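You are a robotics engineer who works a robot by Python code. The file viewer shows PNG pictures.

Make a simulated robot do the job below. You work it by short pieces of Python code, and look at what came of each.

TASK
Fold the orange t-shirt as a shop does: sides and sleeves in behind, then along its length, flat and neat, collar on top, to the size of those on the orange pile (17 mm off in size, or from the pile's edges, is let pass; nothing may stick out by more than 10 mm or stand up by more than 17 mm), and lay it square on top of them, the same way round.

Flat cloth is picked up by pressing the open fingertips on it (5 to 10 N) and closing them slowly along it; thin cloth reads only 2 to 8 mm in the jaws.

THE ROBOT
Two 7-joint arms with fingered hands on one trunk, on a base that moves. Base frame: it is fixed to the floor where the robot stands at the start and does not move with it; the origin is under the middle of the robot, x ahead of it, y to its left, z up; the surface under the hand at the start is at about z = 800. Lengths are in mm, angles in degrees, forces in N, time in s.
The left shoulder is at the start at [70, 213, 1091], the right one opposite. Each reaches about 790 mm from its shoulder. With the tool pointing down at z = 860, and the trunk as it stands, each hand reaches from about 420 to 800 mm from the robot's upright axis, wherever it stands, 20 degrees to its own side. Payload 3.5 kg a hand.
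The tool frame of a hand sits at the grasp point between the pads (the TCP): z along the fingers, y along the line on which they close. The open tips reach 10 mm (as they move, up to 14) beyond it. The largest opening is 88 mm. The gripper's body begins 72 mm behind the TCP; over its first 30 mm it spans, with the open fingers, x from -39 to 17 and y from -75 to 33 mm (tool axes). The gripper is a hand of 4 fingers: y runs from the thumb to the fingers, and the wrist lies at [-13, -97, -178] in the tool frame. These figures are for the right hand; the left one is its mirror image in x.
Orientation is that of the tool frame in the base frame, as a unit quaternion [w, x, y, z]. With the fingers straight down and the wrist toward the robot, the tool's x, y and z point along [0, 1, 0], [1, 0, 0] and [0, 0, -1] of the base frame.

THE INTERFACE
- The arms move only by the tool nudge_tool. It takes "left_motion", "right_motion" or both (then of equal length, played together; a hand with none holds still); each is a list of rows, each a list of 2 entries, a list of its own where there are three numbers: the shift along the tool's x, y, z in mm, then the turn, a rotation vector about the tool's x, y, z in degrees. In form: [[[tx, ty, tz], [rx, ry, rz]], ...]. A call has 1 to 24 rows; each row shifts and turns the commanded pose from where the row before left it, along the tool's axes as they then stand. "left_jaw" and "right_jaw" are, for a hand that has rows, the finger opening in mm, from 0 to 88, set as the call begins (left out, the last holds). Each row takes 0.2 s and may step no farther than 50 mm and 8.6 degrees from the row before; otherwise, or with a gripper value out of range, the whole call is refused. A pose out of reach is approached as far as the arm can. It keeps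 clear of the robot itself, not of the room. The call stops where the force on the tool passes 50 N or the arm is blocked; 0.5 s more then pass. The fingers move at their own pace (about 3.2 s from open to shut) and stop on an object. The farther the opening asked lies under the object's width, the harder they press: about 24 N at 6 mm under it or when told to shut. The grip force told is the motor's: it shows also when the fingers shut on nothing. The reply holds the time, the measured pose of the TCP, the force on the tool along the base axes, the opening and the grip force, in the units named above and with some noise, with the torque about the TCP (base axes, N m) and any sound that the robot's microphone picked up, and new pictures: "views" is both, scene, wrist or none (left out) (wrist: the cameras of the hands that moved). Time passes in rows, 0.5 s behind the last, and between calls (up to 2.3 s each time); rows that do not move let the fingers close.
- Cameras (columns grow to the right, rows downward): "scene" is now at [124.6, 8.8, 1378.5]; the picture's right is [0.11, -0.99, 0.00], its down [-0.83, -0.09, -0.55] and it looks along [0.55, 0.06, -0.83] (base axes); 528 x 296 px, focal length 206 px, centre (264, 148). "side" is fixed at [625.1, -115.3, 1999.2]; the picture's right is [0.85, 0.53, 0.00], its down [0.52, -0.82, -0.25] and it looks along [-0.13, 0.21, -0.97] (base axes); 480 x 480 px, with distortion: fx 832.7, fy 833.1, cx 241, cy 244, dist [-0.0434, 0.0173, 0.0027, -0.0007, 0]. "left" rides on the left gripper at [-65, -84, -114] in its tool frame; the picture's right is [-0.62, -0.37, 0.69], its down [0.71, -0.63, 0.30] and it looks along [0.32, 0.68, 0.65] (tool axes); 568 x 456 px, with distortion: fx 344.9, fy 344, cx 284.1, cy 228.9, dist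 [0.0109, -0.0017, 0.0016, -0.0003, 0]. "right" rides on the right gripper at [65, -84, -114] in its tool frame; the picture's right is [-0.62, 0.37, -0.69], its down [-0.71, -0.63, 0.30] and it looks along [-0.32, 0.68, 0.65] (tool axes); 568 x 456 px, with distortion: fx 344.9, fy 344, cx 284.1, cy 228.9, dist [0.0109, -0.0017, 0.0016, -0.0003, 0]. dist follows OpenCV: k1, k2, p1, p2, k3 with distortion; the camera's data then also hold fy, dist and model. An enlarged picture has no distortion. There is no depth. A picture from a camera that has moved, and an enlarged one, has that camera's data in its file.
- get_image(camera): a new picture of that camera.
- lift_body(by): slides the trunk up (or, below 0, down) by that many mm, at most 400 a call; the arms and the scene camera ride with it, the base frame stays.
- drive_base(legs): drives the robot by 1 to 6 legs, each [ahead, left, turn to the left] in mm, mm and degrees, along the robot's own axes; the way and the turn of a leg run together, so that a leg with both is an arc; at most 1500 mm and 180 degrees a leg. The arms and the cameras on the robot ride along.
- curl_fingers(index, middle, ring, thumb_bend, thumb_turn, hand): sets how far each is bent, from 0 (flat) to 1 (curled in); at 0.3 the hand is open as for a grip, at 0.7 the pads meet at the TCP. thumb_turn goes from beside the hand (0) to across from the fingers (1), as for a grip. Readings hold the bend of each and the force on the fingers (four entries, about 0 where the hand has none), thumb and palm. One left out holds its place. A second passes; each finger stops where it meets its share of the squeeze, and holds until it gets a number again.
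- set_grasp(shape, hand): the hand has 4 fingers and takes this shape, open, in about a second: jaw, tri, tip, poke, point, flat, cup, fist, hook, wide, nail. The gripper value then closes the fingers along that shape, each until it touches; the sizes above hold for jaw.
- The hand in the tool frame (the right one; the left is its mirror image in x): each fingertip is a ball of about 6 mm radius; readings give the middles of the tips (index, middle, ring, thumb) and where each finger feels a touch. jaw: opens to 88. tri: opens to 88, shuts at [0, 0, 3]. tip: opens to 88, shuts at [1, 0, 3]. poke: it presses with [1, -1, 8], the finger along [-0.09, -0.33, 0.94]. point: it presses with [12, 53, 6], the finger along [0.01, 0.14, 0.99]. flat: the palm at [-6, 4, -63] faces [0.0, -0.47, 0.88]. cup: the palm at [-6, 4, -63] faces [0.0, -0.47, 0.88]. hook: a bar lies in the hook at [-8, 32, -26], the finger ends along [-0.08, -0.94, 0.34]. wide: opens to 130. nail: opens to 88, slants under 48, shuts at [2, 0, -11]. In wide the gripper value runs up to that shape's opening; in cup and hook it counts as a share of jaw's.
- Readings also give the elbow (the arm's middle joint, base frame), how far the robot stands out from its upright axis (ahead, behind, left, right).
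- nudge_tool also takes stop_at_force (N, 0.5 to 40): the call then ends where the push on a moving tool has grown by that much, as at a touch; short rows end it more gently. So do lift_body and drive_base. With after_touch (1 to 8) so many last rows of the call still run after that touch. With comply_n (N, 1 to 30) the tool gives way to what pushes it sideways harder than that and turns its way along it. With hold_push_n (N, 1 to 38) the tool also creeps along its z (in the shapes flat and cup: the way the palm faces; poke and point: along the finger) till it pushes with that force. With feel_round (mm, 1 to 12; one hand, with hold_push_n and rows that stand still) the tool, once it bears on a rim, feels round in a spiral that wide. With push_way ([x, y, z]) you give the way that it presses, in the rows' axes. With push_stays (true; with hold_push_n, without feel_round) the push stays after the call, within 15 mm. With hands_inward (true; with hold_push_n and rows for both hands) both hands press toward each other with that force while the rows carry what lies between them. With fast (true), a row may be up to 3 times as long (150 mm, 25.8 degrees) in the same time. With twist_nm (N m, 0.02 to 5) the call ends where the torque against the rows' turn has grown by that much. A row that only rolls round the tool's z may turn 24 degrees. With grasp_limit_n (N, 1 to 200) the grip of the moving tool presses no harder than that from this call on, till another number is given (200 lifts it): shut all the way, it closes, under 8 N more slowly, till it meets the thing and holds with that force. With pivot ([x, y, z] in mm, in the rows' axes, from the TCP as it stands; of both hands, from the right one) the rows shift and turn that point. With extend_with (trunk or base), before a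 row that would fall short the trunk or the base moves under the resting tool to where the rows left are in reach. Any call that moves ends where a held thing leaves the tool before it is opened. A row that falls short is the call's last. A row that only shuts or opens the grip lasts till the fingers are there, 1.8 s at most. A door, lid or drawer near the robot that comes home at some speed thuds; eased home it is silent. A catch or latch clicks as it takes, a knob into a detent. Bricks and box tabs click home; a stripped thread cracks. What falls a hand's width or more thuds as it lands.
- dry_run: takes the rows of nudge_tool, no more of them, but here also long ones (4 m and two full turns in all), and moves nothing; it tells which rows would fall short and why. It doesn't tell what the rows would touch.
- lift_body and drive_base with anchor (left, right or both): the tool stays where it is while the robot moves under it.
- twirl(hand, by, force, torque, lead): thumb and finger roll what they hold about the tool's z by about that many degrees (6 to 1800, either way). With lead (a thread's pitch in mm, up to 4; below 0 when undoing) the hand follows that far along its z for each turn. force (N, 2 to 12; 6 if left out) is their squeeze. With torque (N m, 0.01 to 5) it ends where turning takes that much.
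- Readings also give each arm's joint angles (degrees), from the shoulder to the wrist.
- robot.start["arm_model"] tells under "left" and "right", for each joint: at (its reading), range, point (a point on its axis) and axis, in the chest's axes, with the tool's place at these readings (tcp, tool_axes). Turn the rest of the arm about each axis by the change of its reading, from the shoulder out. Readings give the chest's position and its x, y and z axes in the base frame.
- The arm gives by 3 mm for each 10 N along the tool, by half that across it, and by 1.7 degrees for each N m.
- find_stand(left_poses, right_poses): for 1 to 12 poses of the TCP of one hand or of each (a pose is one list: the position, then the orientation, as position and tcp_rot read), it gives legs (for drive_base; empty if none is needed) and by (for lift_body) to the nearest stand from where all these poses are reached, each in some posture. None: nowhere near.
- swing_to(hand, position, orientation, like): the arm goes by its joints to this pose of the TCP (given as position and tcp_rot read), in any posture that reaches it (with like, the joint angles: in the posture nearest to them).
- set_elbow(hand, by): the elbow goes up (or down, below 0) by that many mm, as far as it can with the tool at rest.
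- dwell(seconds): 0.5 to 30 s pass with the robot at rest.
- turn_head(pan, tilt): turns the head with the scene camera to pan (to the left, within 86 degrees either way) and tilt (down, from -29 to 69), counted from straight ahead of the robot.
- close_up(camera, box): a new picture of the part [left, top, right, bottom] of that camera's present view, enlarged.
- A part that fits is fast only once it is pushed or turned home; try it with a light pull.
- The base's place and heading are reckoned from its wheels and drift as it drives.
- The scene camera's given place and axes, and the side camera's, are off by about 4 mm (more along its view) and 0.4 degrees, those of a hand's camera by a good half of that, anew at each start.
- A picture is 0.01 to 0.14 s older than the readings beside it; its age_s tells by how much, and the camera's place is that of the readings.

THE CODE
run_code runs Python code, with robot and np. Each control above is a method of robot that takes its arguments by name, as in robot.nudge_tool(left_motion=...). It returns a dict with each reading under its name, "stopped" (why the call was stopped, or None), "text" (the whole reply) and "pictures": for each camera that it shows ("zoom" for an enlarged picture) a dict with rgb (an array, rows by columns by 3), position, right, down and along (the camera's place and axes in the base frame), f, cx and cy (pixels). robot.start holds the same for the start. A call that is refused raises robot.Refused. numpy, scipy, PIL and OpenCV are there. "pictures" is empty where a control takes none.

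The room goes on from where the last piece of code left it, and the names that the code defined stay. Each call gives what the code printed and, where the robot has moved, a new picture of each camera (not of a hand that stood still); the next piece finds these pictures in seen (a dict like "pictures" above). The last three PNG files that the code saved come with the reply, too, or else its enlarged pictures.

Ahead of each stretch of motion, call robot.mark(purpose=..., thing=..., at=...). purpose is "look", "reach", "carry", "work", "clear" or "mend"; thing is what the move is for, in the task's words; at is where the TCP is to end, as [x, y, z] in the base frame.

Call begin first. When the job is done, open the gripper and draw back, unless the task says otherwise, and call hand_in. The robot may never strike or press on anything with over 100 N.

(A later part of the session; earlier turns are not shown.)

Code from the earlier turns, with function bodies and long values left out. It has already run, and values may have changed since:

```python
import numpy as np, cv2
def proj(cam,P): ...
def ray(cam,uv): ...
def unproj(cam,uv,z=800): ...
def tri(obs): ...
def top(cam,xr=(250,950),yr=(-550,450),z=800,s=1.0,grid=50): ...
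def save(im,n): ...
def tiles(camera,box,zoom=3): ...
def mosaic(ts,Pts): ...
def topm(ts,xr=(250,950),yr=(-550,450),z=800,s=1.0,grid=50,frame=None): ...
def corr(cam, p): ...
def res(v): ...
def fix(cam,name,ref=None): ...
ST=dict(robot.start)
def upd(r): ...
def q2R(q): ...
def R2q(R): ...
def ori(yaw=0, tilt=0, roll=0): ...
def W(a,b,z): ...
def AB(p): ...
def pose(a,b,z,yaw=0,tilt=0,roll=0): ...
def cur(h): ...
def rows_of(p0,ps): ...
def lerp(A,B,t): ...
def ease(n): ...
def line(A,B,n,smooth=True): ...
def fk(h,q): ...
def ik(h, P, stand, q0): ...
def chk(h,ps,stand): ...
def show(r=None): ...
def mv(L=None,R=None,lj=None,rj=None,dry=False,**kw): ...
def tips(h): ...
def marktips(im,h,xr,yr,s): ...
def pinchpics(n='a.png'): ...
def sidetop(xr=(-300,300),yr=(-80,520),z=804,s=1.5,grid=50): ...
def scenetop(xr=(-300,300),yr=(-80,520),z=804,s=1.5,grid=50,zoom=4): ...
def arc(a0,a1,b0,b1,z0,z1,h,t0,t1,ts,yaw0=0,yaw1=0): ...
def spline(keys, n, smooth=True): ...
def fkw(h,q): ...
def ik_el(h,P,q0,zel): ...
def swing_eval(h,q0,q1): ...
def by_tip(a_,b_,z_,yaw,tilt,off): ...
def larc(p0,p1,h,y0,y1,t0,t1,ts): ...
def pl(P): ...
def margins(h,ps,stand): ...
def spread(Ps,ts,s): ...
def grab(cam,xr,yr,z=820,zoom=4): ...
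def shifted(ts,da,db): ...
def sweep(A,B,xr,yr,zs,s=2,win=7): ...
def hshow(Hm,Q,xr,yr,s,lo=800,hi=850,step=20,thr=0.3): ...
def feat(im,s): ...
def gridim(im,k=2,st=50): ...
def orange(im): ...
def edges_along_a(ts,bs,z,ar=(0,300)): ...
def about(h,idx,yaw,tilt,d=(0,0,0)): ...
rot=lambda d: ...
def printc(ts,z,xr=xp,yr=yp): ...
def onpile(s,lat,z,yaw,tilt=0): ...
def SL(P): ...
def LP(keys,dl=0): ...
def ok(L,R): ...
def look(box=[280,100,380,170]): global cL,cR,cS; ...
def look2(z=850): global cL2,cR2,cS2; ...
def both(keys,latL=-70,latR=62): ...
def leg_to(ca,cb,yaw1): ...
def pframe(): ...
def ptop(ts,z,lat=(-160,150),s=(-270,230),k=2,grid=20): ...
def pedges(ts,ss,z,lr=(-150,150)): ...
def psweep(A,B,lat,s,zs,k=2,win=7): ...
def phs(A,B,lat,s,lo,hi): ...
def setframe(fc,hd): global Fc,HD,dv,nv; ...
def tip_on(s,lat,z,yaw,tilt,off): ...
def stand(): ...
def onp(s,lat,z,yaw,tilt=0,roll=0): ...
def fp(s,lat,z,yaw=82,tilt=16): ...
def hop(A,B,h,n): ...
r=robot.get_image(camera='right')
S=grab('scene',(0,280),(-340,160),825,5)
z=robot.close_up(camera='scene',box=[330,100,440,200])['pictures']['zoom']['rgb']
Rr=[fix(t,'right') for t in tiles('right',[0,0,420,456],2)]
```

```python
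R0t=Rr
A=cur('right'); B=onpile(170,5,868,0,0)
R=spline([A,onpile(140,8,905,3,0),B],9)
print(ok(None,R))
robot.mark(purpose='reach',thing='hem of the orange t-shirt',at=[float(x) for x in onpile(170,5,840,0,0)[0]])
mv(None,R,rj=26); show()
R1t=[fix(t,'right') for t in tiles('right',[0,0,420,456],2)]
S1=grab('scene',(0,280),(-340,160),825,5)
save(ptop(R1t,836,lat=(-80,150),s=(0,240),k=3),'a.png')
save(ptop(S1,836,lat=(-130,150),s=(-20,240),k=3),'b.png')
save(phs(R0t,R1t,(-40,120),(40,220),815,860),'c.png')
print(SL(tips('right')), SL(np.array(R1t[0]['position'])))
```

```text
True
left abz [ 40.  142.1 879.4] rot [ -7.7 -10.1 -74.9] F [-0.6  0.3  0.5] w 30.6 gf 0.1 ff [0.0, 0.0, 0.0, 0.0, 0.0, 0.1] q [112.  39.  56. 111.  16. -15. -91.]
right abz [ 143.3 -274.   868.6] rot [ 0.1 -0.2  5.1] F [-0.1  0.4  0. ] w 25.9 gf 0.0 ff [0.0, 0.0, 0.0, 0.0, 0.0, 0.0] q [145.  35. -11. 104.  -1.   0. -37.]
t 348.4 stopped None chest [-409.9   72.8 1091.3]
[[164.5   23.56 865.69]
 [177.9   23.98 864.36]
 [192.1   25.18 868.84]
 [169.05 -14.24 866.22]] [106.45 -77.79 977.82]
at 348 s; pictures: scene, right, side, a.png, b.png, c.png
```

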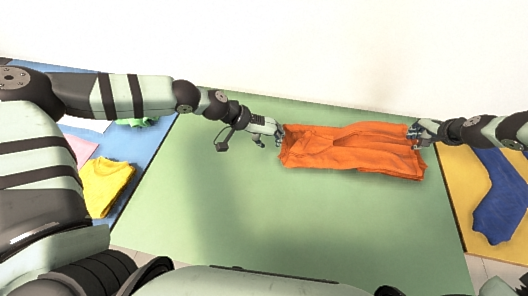

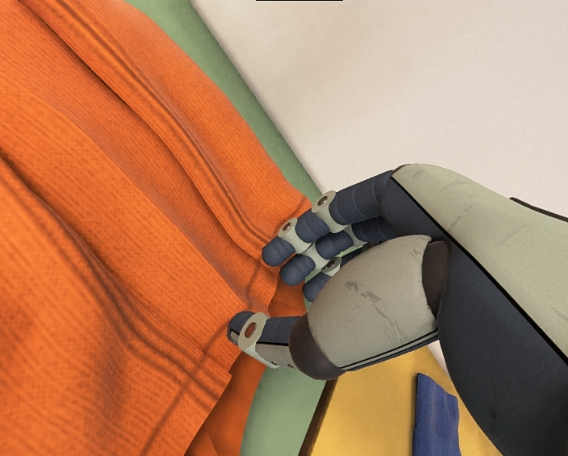

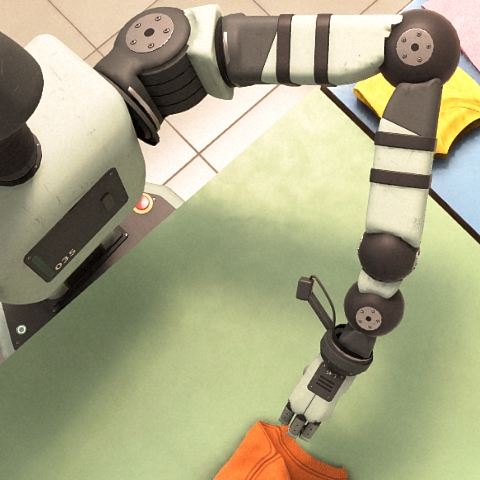

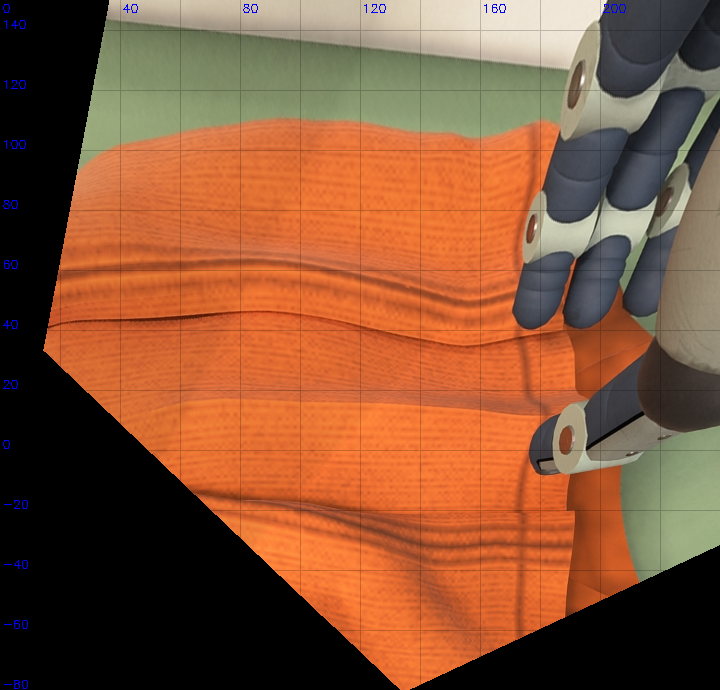

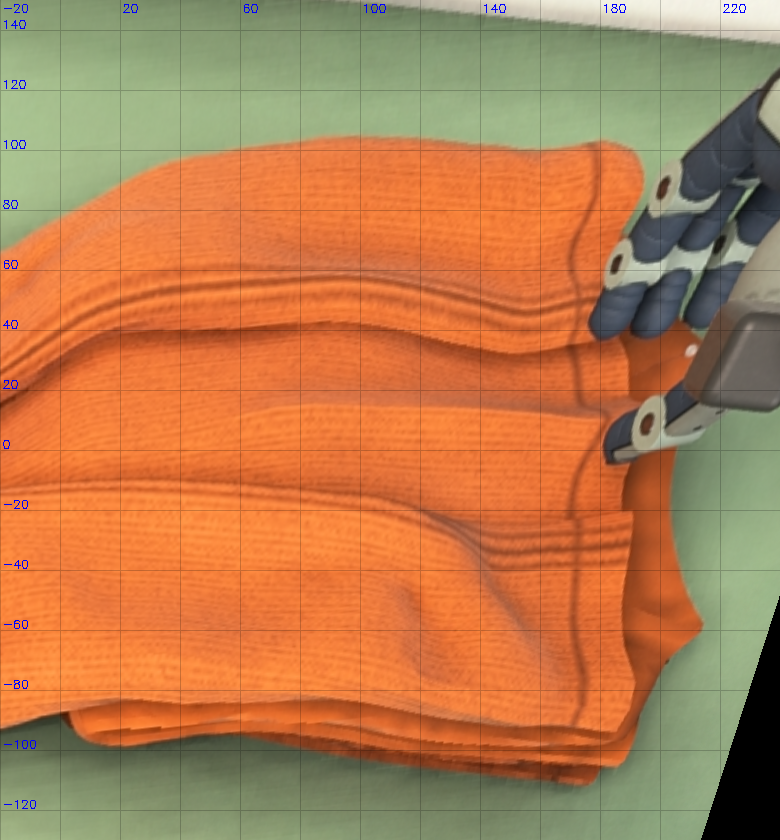

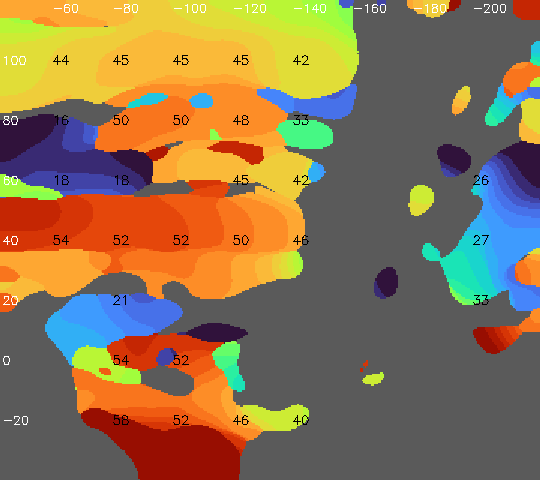

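```python
A=cur('right'); B=onpile(171,5,828,0,0)
mv(None,line(A,B,8,False),stop_at_force=2.0); show()
r=upd(robot.nudge_tool(right_motion=[[[0,0,0],[0,0,0]]]*4,hold_push_n=4.5)); show()
r=upd(robot.nudge_tool(right_motion=[[[0,0,0],[0,0,0]]]*8,right_jaw=0,hold_push_n=4.5,grasp_limit_n=11)); show()
print(SL(tips('right')))
save(robot.close_up(camera='right',box=[150,200,350,380])['pictures']['zoom']['rgb'],'a.png')
```

```text
left abz [ 40.  142.1 879.3] rot [ -7.7 -10.1 -74.9] F [-0.7  0.1  0.7] w 30.6 gf 0.0 ff [0.0, 0.1, 0.0, 0.0, 0.1, 0.1] q [112.  39.  56. 111.  16. -15. -91.]
right abz [ 143.6 -275.6  836.4] rot [ 0.2 -0.3  5.1] F [-0.1  0.2  1.8] w 26.8 gf 0.1 ff [0.0, 0.1, 0.0, 0.0, 0.0, 0.0] q [139.  37. -10. 103.  -3.   4. -38.]
t 350.6 stopped stopped in row 8 (right hand): the force on the tool changed by as much as was asked; the commanded pose now lies on the row's line, as far along as the tool got chest [-410.1   72.8 1091.3]
left abz [ 39.9 142.1 879.4] rot [ -7.7 -10.1 -74.9] F [-0.3  0.3  0.5] w 30.6 gf 0.1 ff [0.0, 0.0, 0.0, 0.0, 0.1, 0.1] q [112.  39.  56. 111.  16. -15. -91.]
right abz [ 144.  -275.5  834.6] rot [ 0.2 -0.3  5.1] F [0.  0.2 2.7] w 26.9 gf 0.0 ff [0.1, 0.0, 0.0, 0.1, 0.0, 0.0] q [138.  37. -10. 103.  -3.   4. -38.]
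t 351.9 stopped None chest [-410.3   73.  1091.3]
left abz [ 39.7 142.3 879.5] rot [ -7.7 -10.1 -74.9] F [-0.6  0.2  0.2] w 30.6 gf 0.0 ff [0.1, 0.1, 0.0, 0.1, 0.0, 0.0] q [112.  39.  56. 111.  16. -15. -91.]
right abz [ 143.7 -274.8  831.6] rot [0.1 0.1 5.1] F [0.7 0.5 4.7] w 0.0 gf 11.1 ff [0.0, 0.0, 0.0, 0.0, 0.0, 0.0] q [138.  37.  -9. 102.  -3.   4. -38.]
t 355.3 stopped None chest [-410.4   73.2 1091.3]
[[162.47   8.89 827.8 ]
 [180.87   8.81 827.68]
 [193.49   3.14 832.07]
 [170.09  -4.2  828.41]]
at 356 s; pictures: scene, right, side, a.png
```

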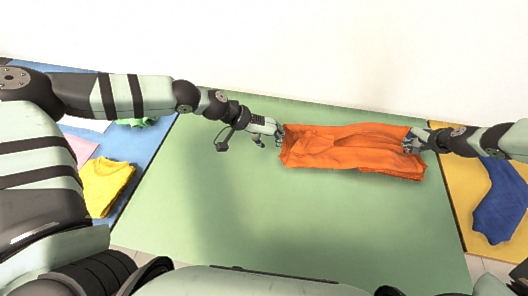

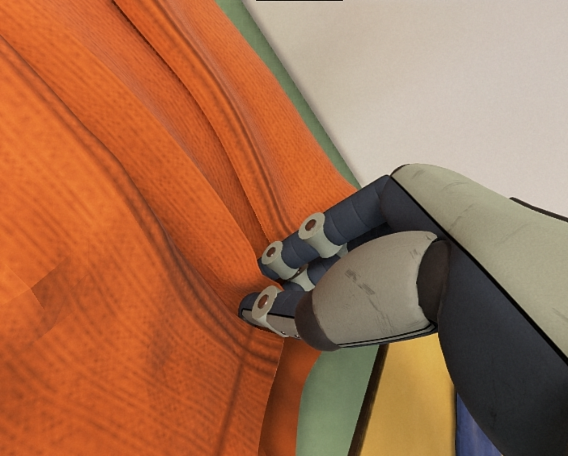

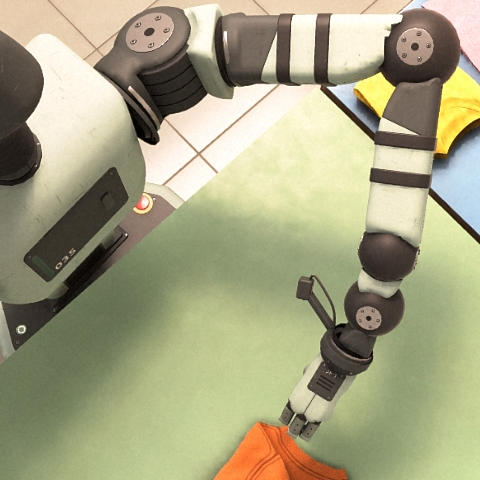

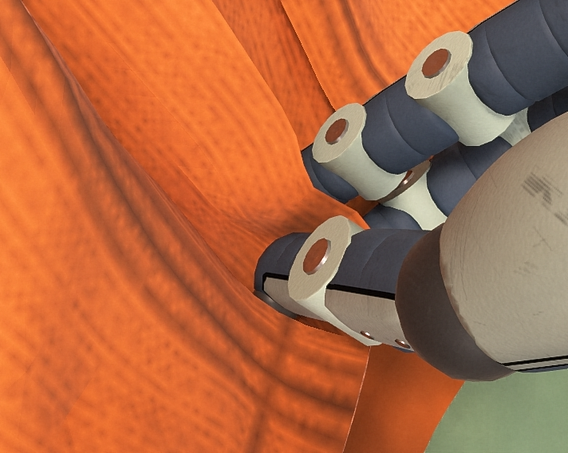

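```python
A=cur('right'); B=onpile(171,4,849,0,0); C=onpile(188,4,849,0,0)
robot.mark(purpose='work',thing='hem of the orange t-shirt',at=[float(x) for x in C[0]])
mv(None,line(A,B,4)+line(B,C,6)); show()
S2=grab('scene',(0,280),(-340,160),825,5)
save(ptop(S2,836),'a.png')
save(robot.close_up(camera='right',box=[150,200,350,380])['pictures']['zoom']['rgb'],'b.png')
```

```text
left abz [ 40.  142.  879.4] rot [ -7.7 -10.1 -74.9] F [-0.5  0.2  0.5] w 30.6 gf 0.1 ff [0.0, 0.0, 0.0, 0.0, 0.0, 0.1] q [112.  39.  56. 111.  16. -15. -91.]
right abz [ 143.7 -293.9  847.3] rot [0.2 0.3 5.1] F [0.  0.6 0. ] w 0.0 gf 11.0 ff [0.0, 0.0, 0.0, 0.1, 0.0, 0.1] q [141.  38. -12. 101.  -3.  -0. -39.]
t 358.0 stopped None chest [-410.    72.6 1091.3]
at 358 s; pictures: scene, right, side, a.png, b.png
```

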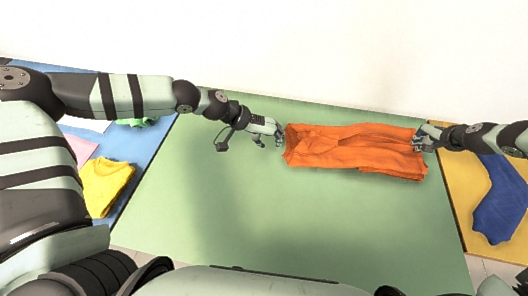

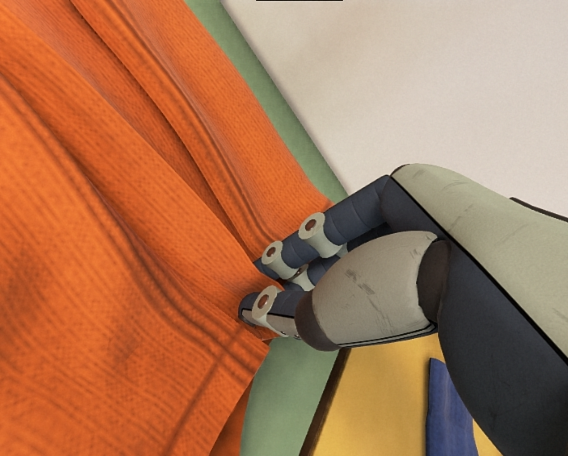

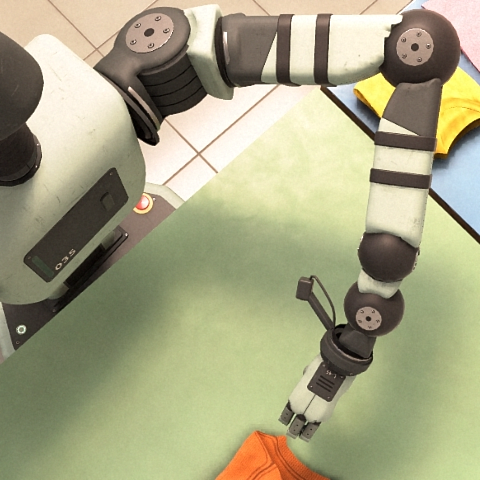

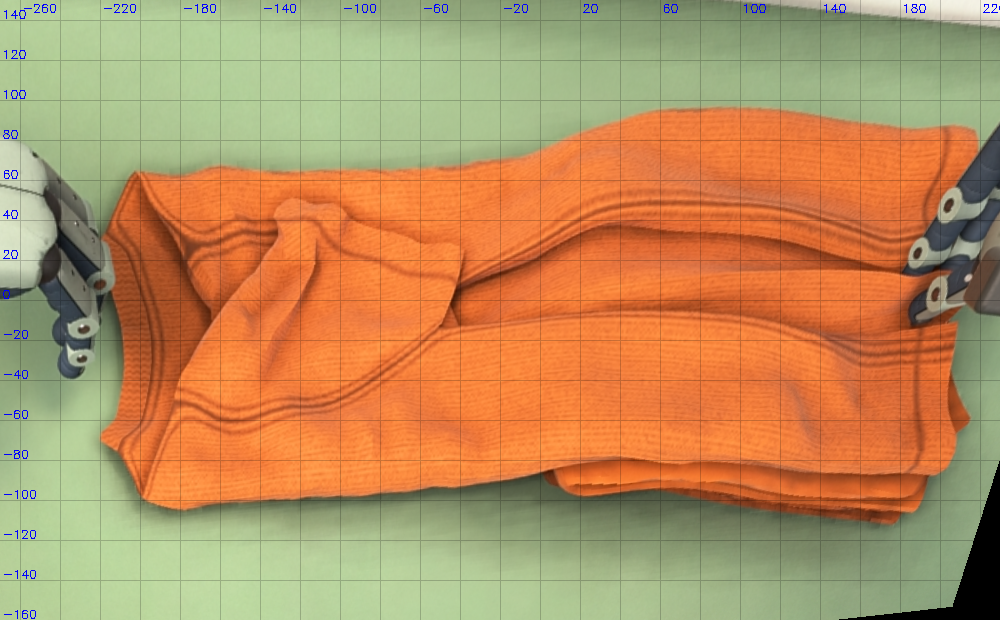

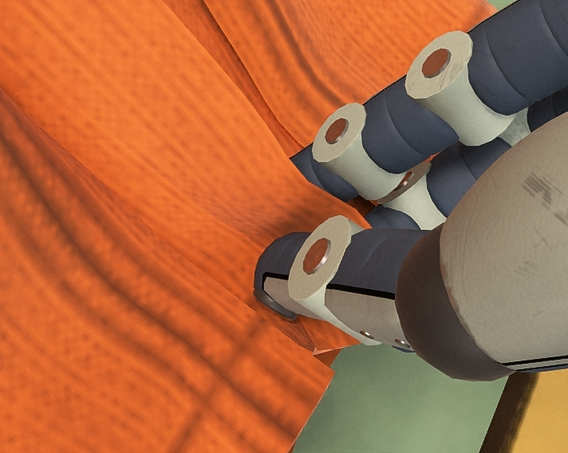

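```python
A=cur('right'); B=onpile(186.5,3,842,0,0)
mv(None,line(A,B,3))
robot.mark(purpose='clear',thing='hem of the orange t-shirt',at=[float(x) for x in onpile(150,20,885,0,0)[0]])
A=cur('right'); 
R=[A]*4+spline([A,onpile(186,4,866,0,0),onpile(150,22,888,0,0)],8)
mv(None,R,rj=22,grasp_limit_n=200); show()
S3=grab('scene',(0,280),(-340,160),825,5)
R3t=[fix(t,'right') for t in tiles('right',[0,0,420,456],2)]
save(ptop(S3,836),'a.png'); save(ptop(R3t,836,lat=(-80,150),s=(0,240),k=3),'b.png')
```

```text
left abz [ 40.1 142.2 879.3] rot [ -7.7 -10.1 -74.9] F [-0.6  0.3  0.7] w 30.6 gf 0.1 ff [0.0, 0.0, 0.0, 0.1, 0.0, 0.1] q [112.  39.  56. 111.  16. -15. -91.]
right abz [ 158.6 -252.7  888.4] rot [-0.2 -0.3  5.1] F [ 0.   0.  -0.2] w 22.4 gf 0.0 ff [0.1, 0.0, 0.1, 0.0, 0.0, 0.1] q [145.  31.  -8. 104.   1.  -2. -32.]
t 362.6 stopped None chest [-409.8   73.  1091.3]
at 363 s; pictures: scene, right, side, a.png, b.png
```

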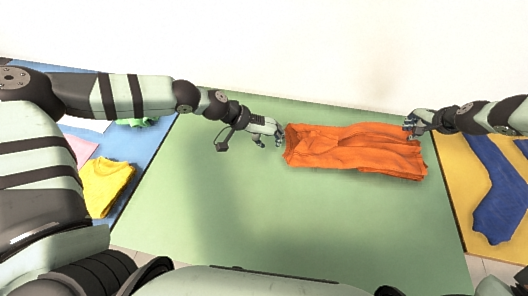

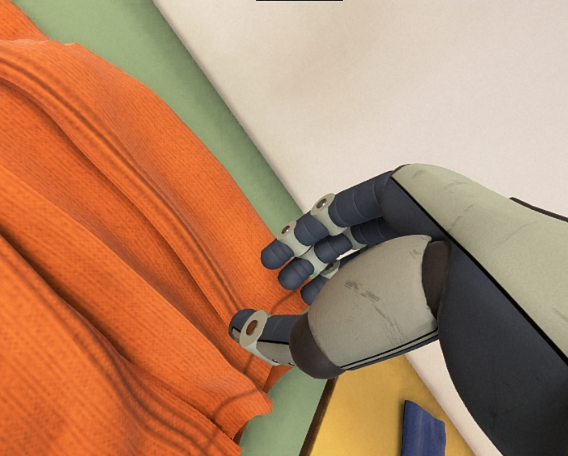

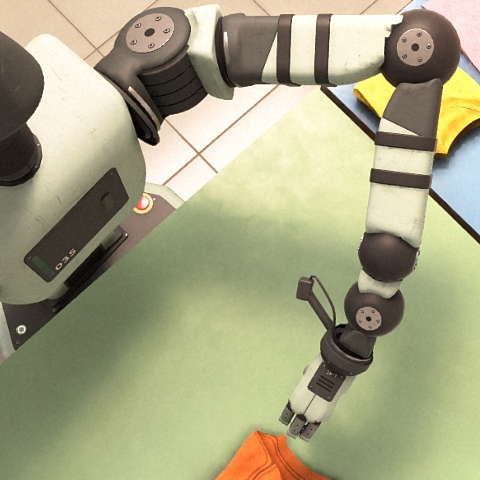

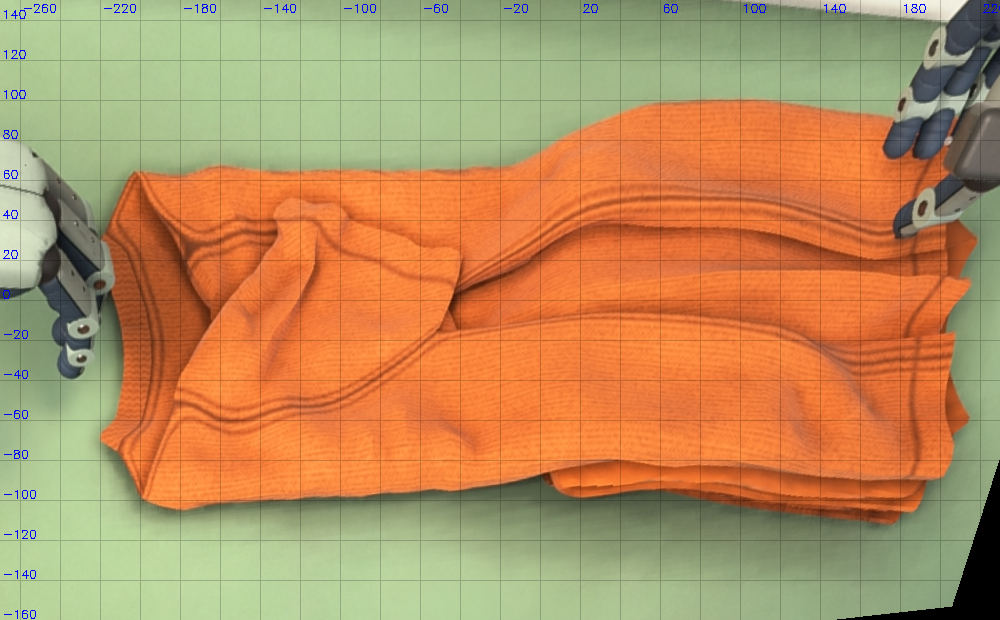

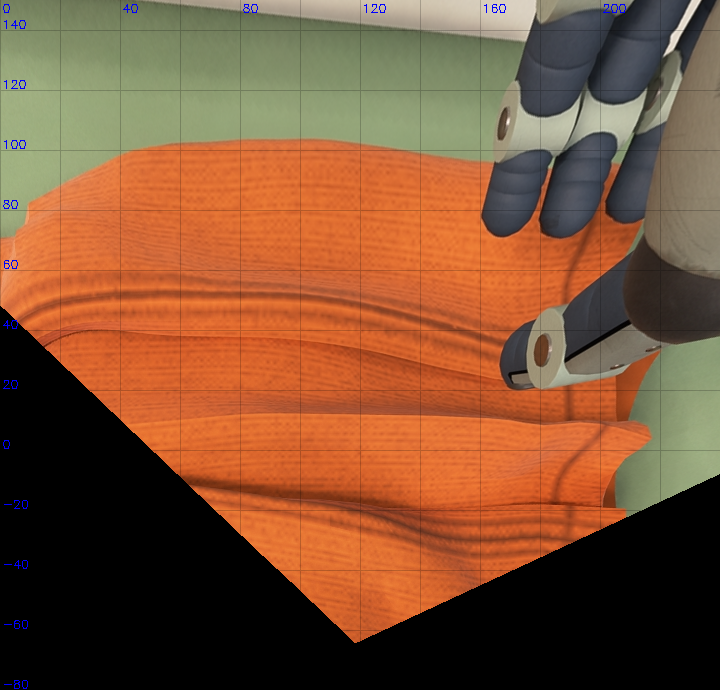

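```python
robot.mark(purpose='work',thing='ridge in the hem of the orange t-shirt',at=[float(x) for x in onpile(172,13,836,0,0)[0]])
A=cur('right'); B=onpile(172,3,862,0,0)
mv(None,spline([A,onpile(168,6,874,0,0),B],5))
A=cur('right'); B=onpile(172,3,832,0,0)
mv(None,line(A,B,6,False),stop_at_force=1.8); show(); print(SL(tips('right')))
save(robot.close_up(camera='right',box=[130,180,370,400])['pictures']['zoom']['rgb'],'a.png')
```

```text
left abz [ 40.  142.1 879.4] rot [ -7.7 -10.1 -74.9] F [-0.3 -0.1  0.4] w 30.6 gf 0.0 ff [0.0, 0.0, 0.0, 0.0, 0.1, 0.0] q [112.  39.  56. 111.  16. -15. -91.]
right abz [ 142.2 -276.3  836.6] rot [ 0.4 -0.2  5. ] F [-0.2  0.   1.8] w 18.7 gf 0.0 ff [0.0, 0.0, 0.0, 0.0, 0.0, 0.0] q [139.  36. -11. 103.  -4.   3. -38.]
t 365.9 stopped stopped in row 6 (right hand): the force on the tool changed by as much as was asked; the commanded pose now lies on the row's line, as far along as the tool got chest [-410.1   72.8 1091.3]
[[166.16  20.53 833.6 ]
 [180.35  21.23 833.3 ]
 [194.17  21.72 835.5 ]
 [171.05 -14.37 833.74]]
at 366 s; pictures: scene, right, side, a.png
```

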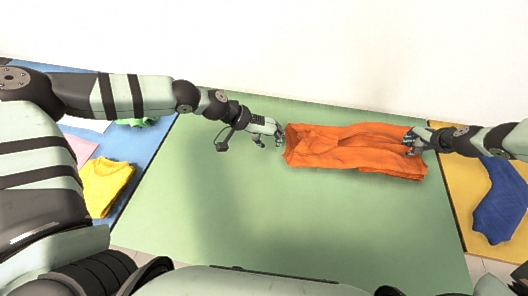

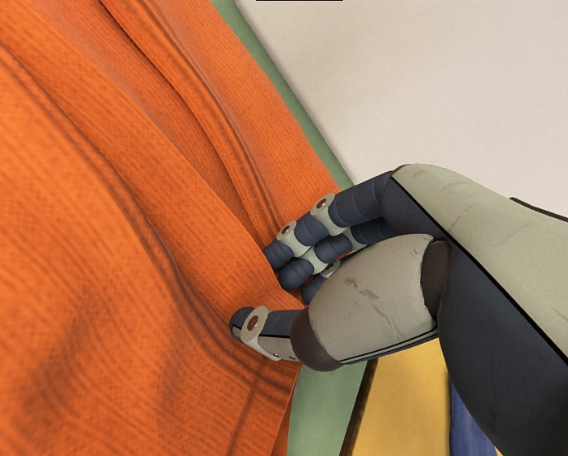

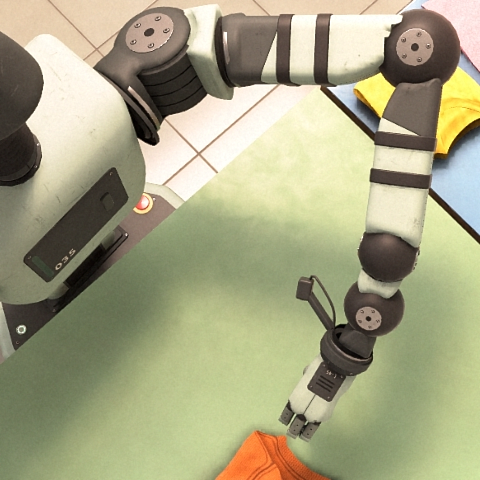

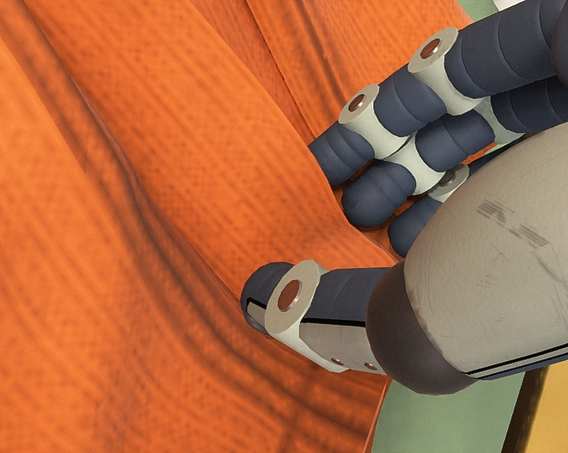

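```python
A=cur('right'); B=onpile(172,11,835,0,0)
mv(None,line(A,B,4,False)+[B]*2,rj=39); show(); print(SL(tips('right')))
save(robot.close_up(camera='right',box=[130,180,370,400])['pictures']['zoom']['rgb'],'a.png')
S4b=grab('scene',(0,280),(-340,160),825,5)
save(ptop(S4b,836),'b.png')
```

```text
left abz [ 40.  142.2 879.4] rot [ -7.7 -10.1 -74.9] F [-0.3  0.1  0.5] w 30.6 gf 0.0 ff [0.1, 0.0, 0.0, 0.0, 0.1, 0.1] q [112.  39.  56. 111.  16. -15. -91.]
right abz [ 149.7 -276.7  834.7] rot [-0.1 -0.2  5. ] F [0.5 0.1 1.5] w 20.9 gf 2.7 ff [0.0, 0.0, 0.0, 0.0, 0.1, 0.0] q [138.  36. -10. 101.  -4.   3. -37.]
t 367.9 stopped None chest [-409.9   72.8 1091.3]
[[166.63  24.52 832.63]
 [181.53  28.72 831.48]
 [195.32  25.21 834.  ]
 [171.52   2.61 833.37]]
at 368 s; pictures: scene, right, side, a.png, b.png
```

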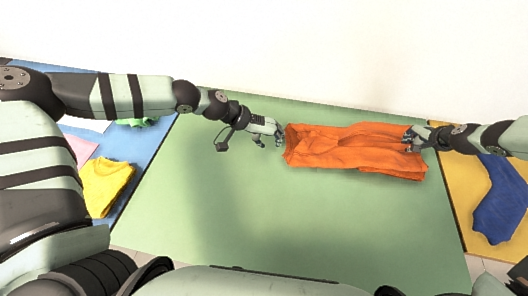

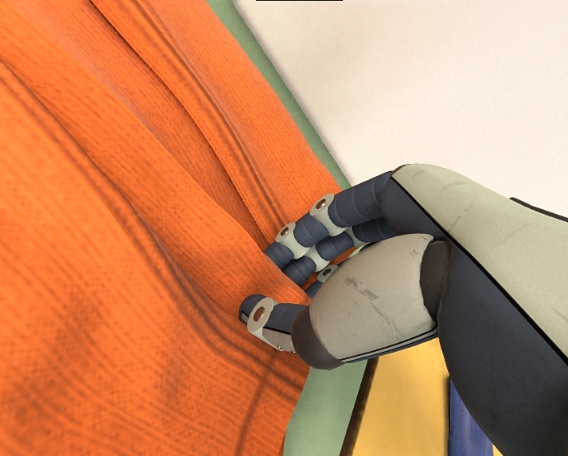

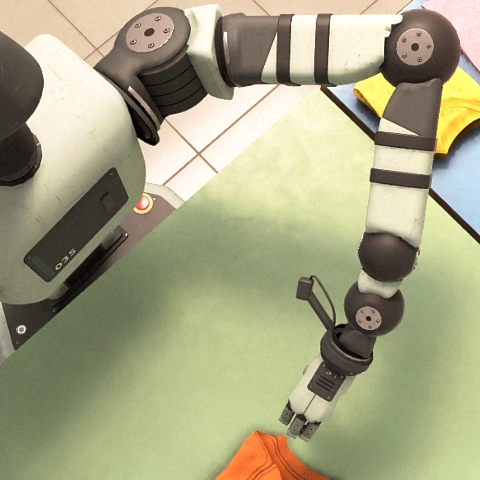

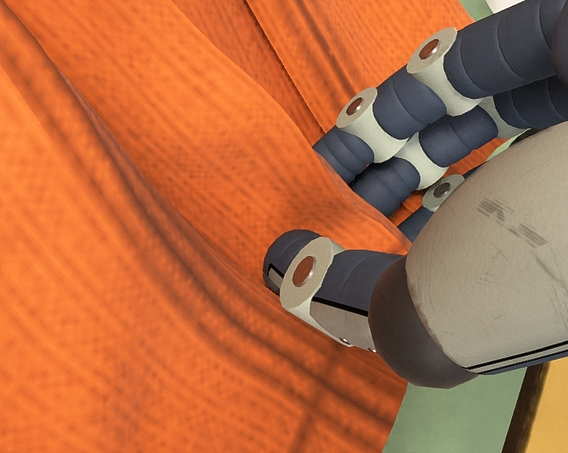

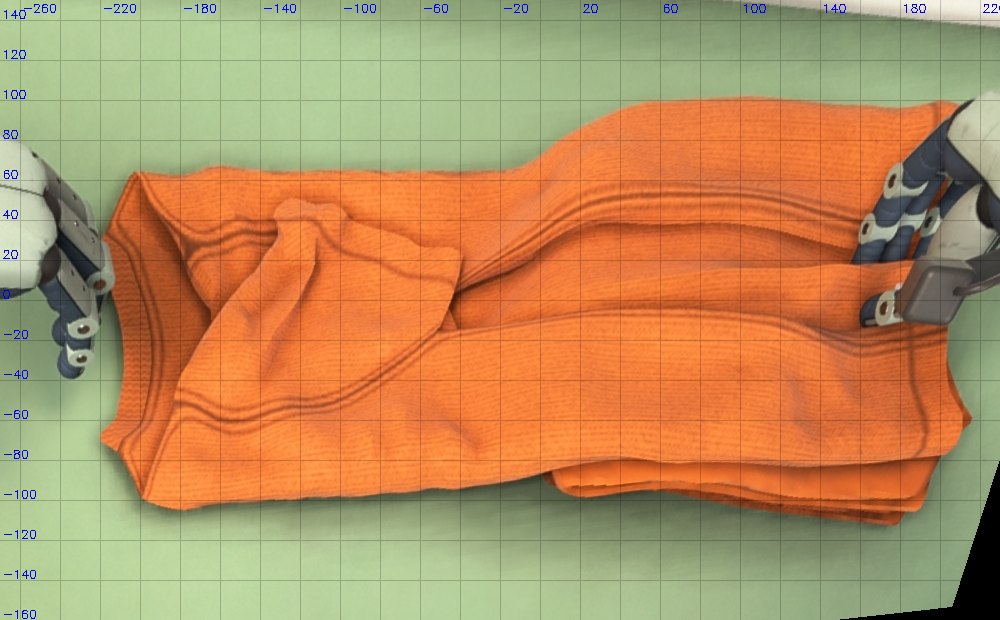

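```python
print(ST['text'][:2500])
```

```text
time: 367.9
left_position: [656.8, -25.6, 879.4]
left_tcp_rot: [0.103, 0.995, -0.001, 0.0]
left_contact_force: [-0.3, 0.2, 0.5]
left_mean force: [-0.36, 0.22, 0.51]
left_ft_torque: [0.02, -0.04, 0.02]
left_gripper_width: 30.6
left_gripper_force: 0.0
left_shape: jaw
left_bend: [0.56, 0.56, 0.56, 0.56, 1.0]
left_finger forces: [0.1, 0.0, 0.0, 0.0, 0.1, 0.1]
left_fingertips: [[-5.0, 20.9, 2.4], [8.7, 20.8, 2.5], [22.4, 20.9, 0.1], [0.0, -22.0, 2.2]]
left_joint angles: [112.0, 39.4, 55.6, 110.6, 15.9, -14.8, -91.2]
left_elbow: [563.8, 347.3, 1166.9]
right_position: [655.1, -458.6, 834.7]
right_tcp_rot: [0.002, 0.765, 0.643, 0.0]
right_contact_force: [0.5, 0.0, 1.5]
right_mean force: [0.08, 0.19, 1.32]
right_ft_torque: [0.02, -0.01, 0.02]
right_gripper_width: 20.9
right_gripper_force: 2.7
right_shape: jaw
right_bend: [0.64, 0.6, 0.62, 0.64, 1.0]
right_finger forces: [0.0, 0.0, 0.0, 0.0, 0.1, 0.0]
right_fingertips: [[5.7, 13.6, 2.1], [-9.2, 17.8, 3.3], [-23.0, 14.3, 0.8], [0.8, -8.3, 1.3]]
right_joint angles: [137.6, 35.8, -9.7, 101.4, -3.6, 3.1, -37.1]
right_elbow: [380.0, -402.9, 1246.9]
right joints allow a turn about the tool's z of: [170.0, -120.0]
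trunk travel left (down, up): [-655.0, 185.0]
robot x, y, heading: [200.9, 21.2, -10.2]
stands out: [580.0, 260.0, 460.0, 470.0]
chest position: [204.2, 23.1, 1091.3]
chest axes: [[0.9847, -0.1743, -0.0032], [0.1743, 0.9847, 0.0005], [0.0031, -0.001, 1.0]]
head pan, tilt: [6.4, 56.4]
at 368 s; pictures: none, as the robot has not moved
```

```python
r=upd(robot.nudge_tool(right_motion=[[[0,0,0],[0,0,0]]]*5,right_jaw=40)); show(); print(SL(tips('right')),ST['right_bend'])
save(robot.close_up(camera='right',box=[130,180,370,400])['pictures']['zoom']['rgb'],'a.png')
S4b=grab('scene',(0,280),(-340,160),825,5)
save(ptop(S4b,836),'b.png')
```

```text
left abz [ 40.  142.2 879.4] rot [ -7.7 -10.1 -74.9] F [-0.4 -0.   0.5] w 30.6 gf 0.0 ff [0.0, 0.0, 0.0, 0.0, 0.0, 0.0] q [112.  39.  56. 111.  16. -15. -91.]
right abz [ 149.7 -276.7  834.8] rot [-0.1 -0.2  5. ] F [0.6 0.2 2. ] w 24.2 gf 1.9 ff [0.1, 0.1, 0.0, 0.0, 0.0, 0.0] q [138.  36. -10. 101.  -4.   3. -37.]
t 370.4 stopped None chest [-410.    72.9 1091.3]
[[167.43  28.02 831.44]
 [181.53  29.81 832.58]
 [195.32  25.21 834.1 ]
 [172.42  -4.29 833.05]] [0.6, 0.59, 0.62, 0.61, 1.0]
at 370 s; pictures: scene, side, a.png, b.png
```

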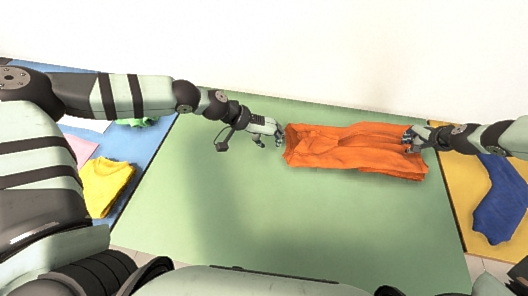

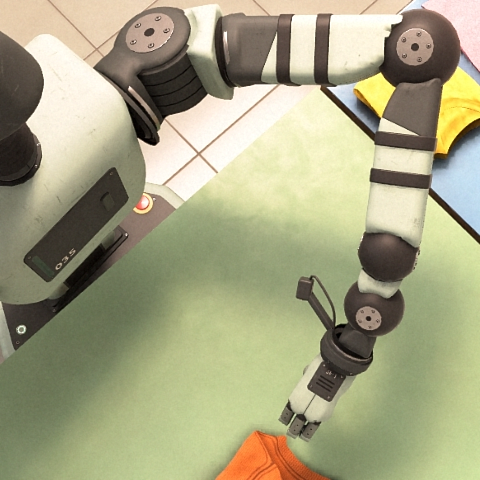

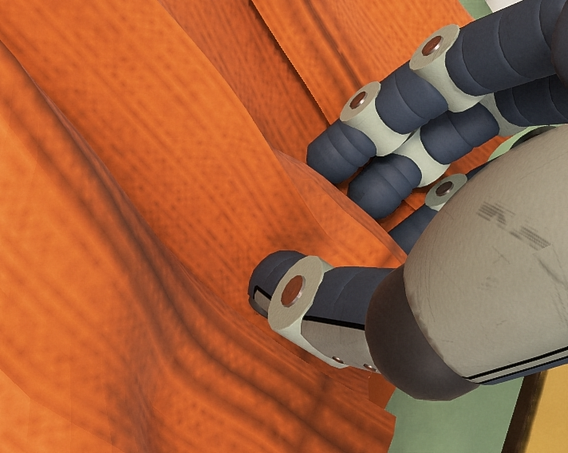

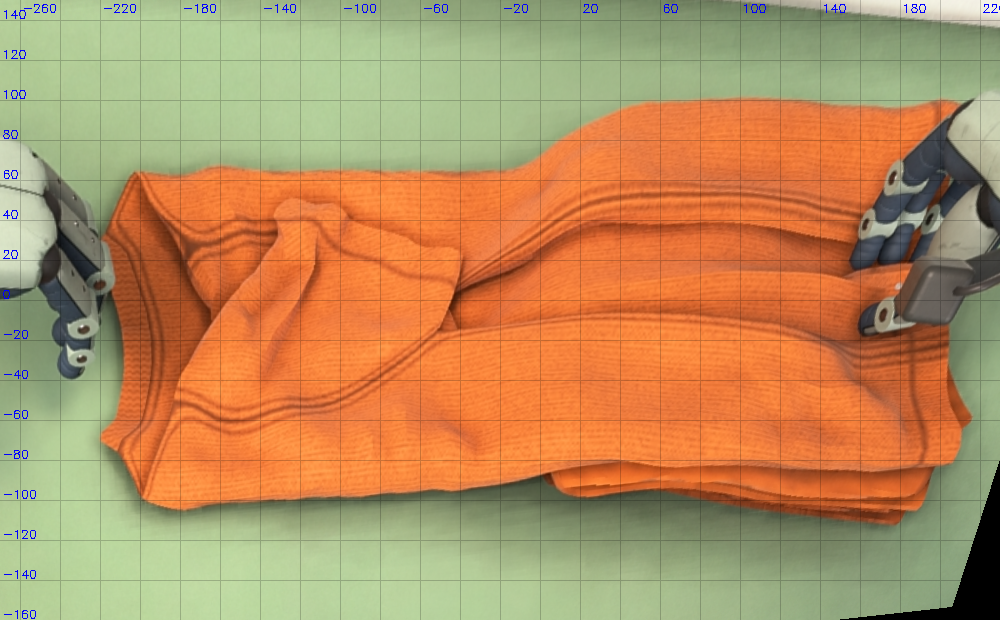

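```python
r=upd(robot.curl_fingers(index=0.52,middle=0.52,ring=0.52,thumb_bend=0.54,hand='right')); show(); print(SL(tips('right')),ST['right_bend'])
save(robot.close_up(camera='right',box=[130,180,370,400])['pictures']['zoom']['rgb'],'a.png')
S4b=grab('scene',(0,280),(-340,160),825,5)
save(ptop(S4b,836),'b.png')
```

```text
left abz [ 40.  142.2 879.4] rot [ -7.7 -10.1 -74.9] F [-0.5 -0.   0.5] w 30.6 gf 0.1 ff [0.0, 0.0, 0.0, 0.0, 0.0, 0.1] q [112.  39.  56. 111.  16. -15. -91.]
right abz [ 149.5 -276.8  834.9] rot [-0.1 -0.1  4.9] F [0.  0.2 1.9] w 32.3 gf 0.1 ff [0.0, 0.0, 0.0, 0.0, 0.0, 0.0] q [138.  36. -10. 101.  -4.   3. -37.]
t 371.4 stopped None chest [-410.1   72.9 1091.3]
[[166.99  35.82 832.03]
 [181.79  36.   831.75]
 [195.19  36.88 835.27]
 [173.83 -11.69 831.97]] [0.53, 0.53, 0.52, 0.56, 1.0]
at 371 s; pictures: scene, right, side, a.png, b.png
```

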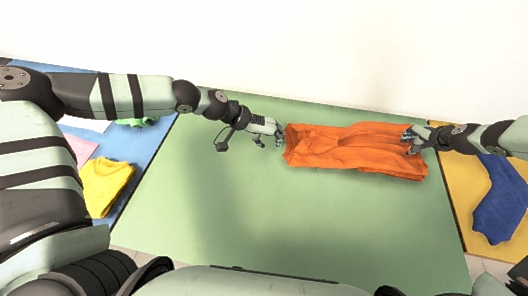

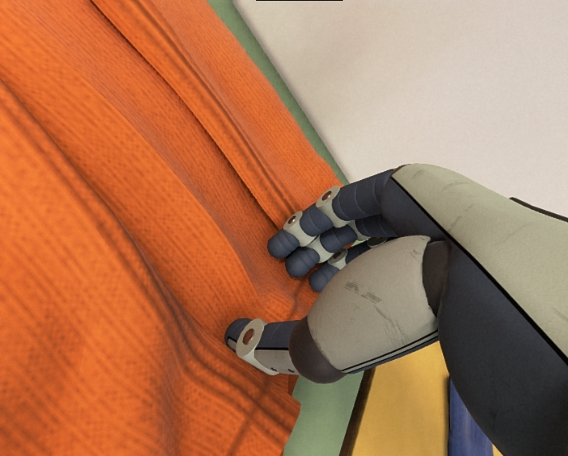

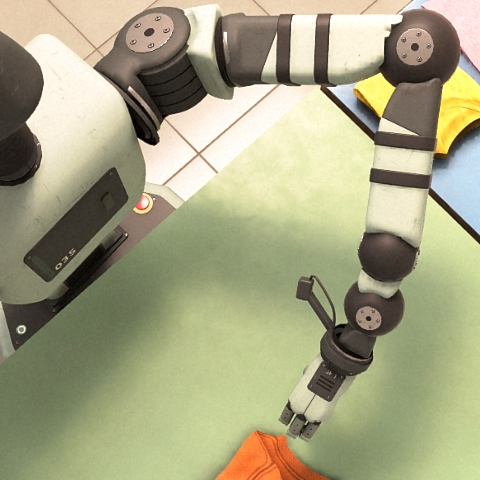

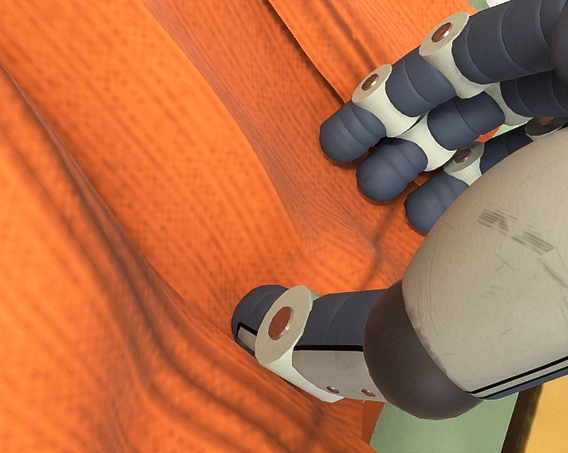

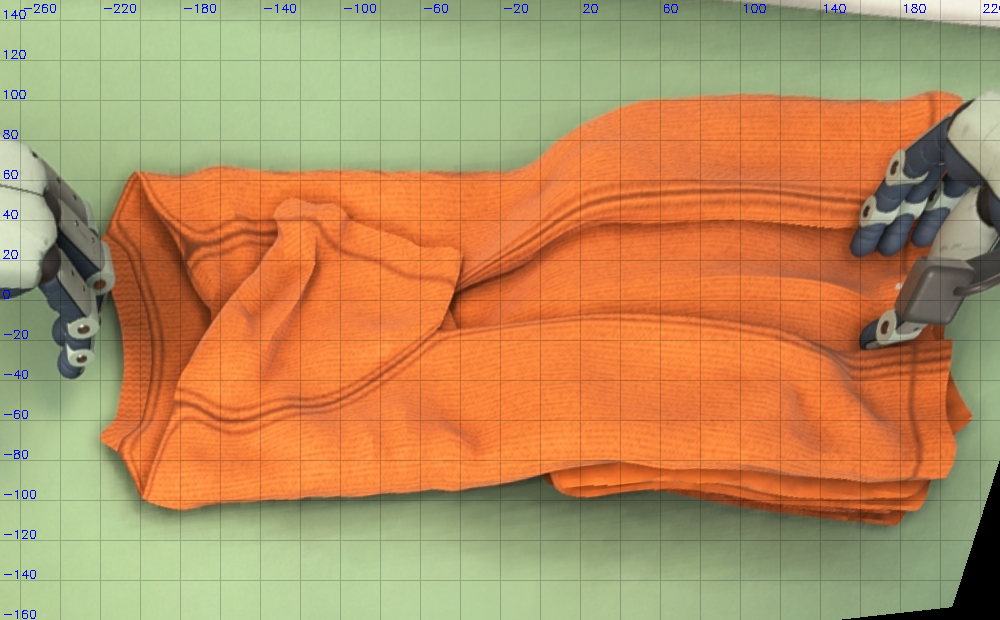

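```python
robot.mark(purpose='reach',thing='far side flap of the orange t-shirt',at=[float(x) for x in onpile(125,47,851,0,22)[0]])
A=cur('right'); B=onpile(170,12,858,0,2)
mv(None,line(A,B,3,False))
A=cur('right'); B=onpile(125,44,876,0,22)
R=spline([A,onpile(150,25,876,0,12),B],8); print(ok(None,R))
mv(None,R,rj=44); show(); print(SL(tips('right')))
R5t=[fix(t,'right') for t in tiles('right',[0,0,420,456],2)]
S5b=grab('scene',(0,280),(-340,160),825,5)
save(ptop(S5b,836,lat=(-130,150),s=(-20,240),k=3),'a.png'); save(ptop(R5t,836,lat=(-80,150),s=(-20,240),k=3),'b.png')
save(robot.close_up(camera='right',box=[40,120,360,400])['pictures']['zoom']['rgb'],'c.png')
print(SL(np.array(R5t[0]['position'])))
```

```text
True
left abz [ 40.1 142.  879.3] rot [ -7.7 -10.1 -74.9] F [-0.4  0.3  0.7] w 30.6 gf 0.2 ff [0.0, 0.1, 0.0, 0.0, 0.1, 0.0] q [112.  39.  56. 111.  16. -15. -91.]
right abz [ 178.5 -227.   875.5] rot [  1.  -21.8   4.8] F [-0.8  0.2 -0.9] w 43.0 gf 0.1 ff [0.0, 0.1, 0.0, 0.0, 0.1, 0.0] q [139.  39.  -7. 112. -14.  29. -45.]
t 374.5 stopped None chest [-409.9   72.7 1091.3]
[[120.69  71.02 882.92]
 [134.19  70.38 883.1 ]
 [148.49  70.21 885.61]
 [124.7   19.13 862.11]]
[ 62.15 -73.22 946.82]
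at 374 s; pictures: scene, right, side, a.png, b.png, c.png
```

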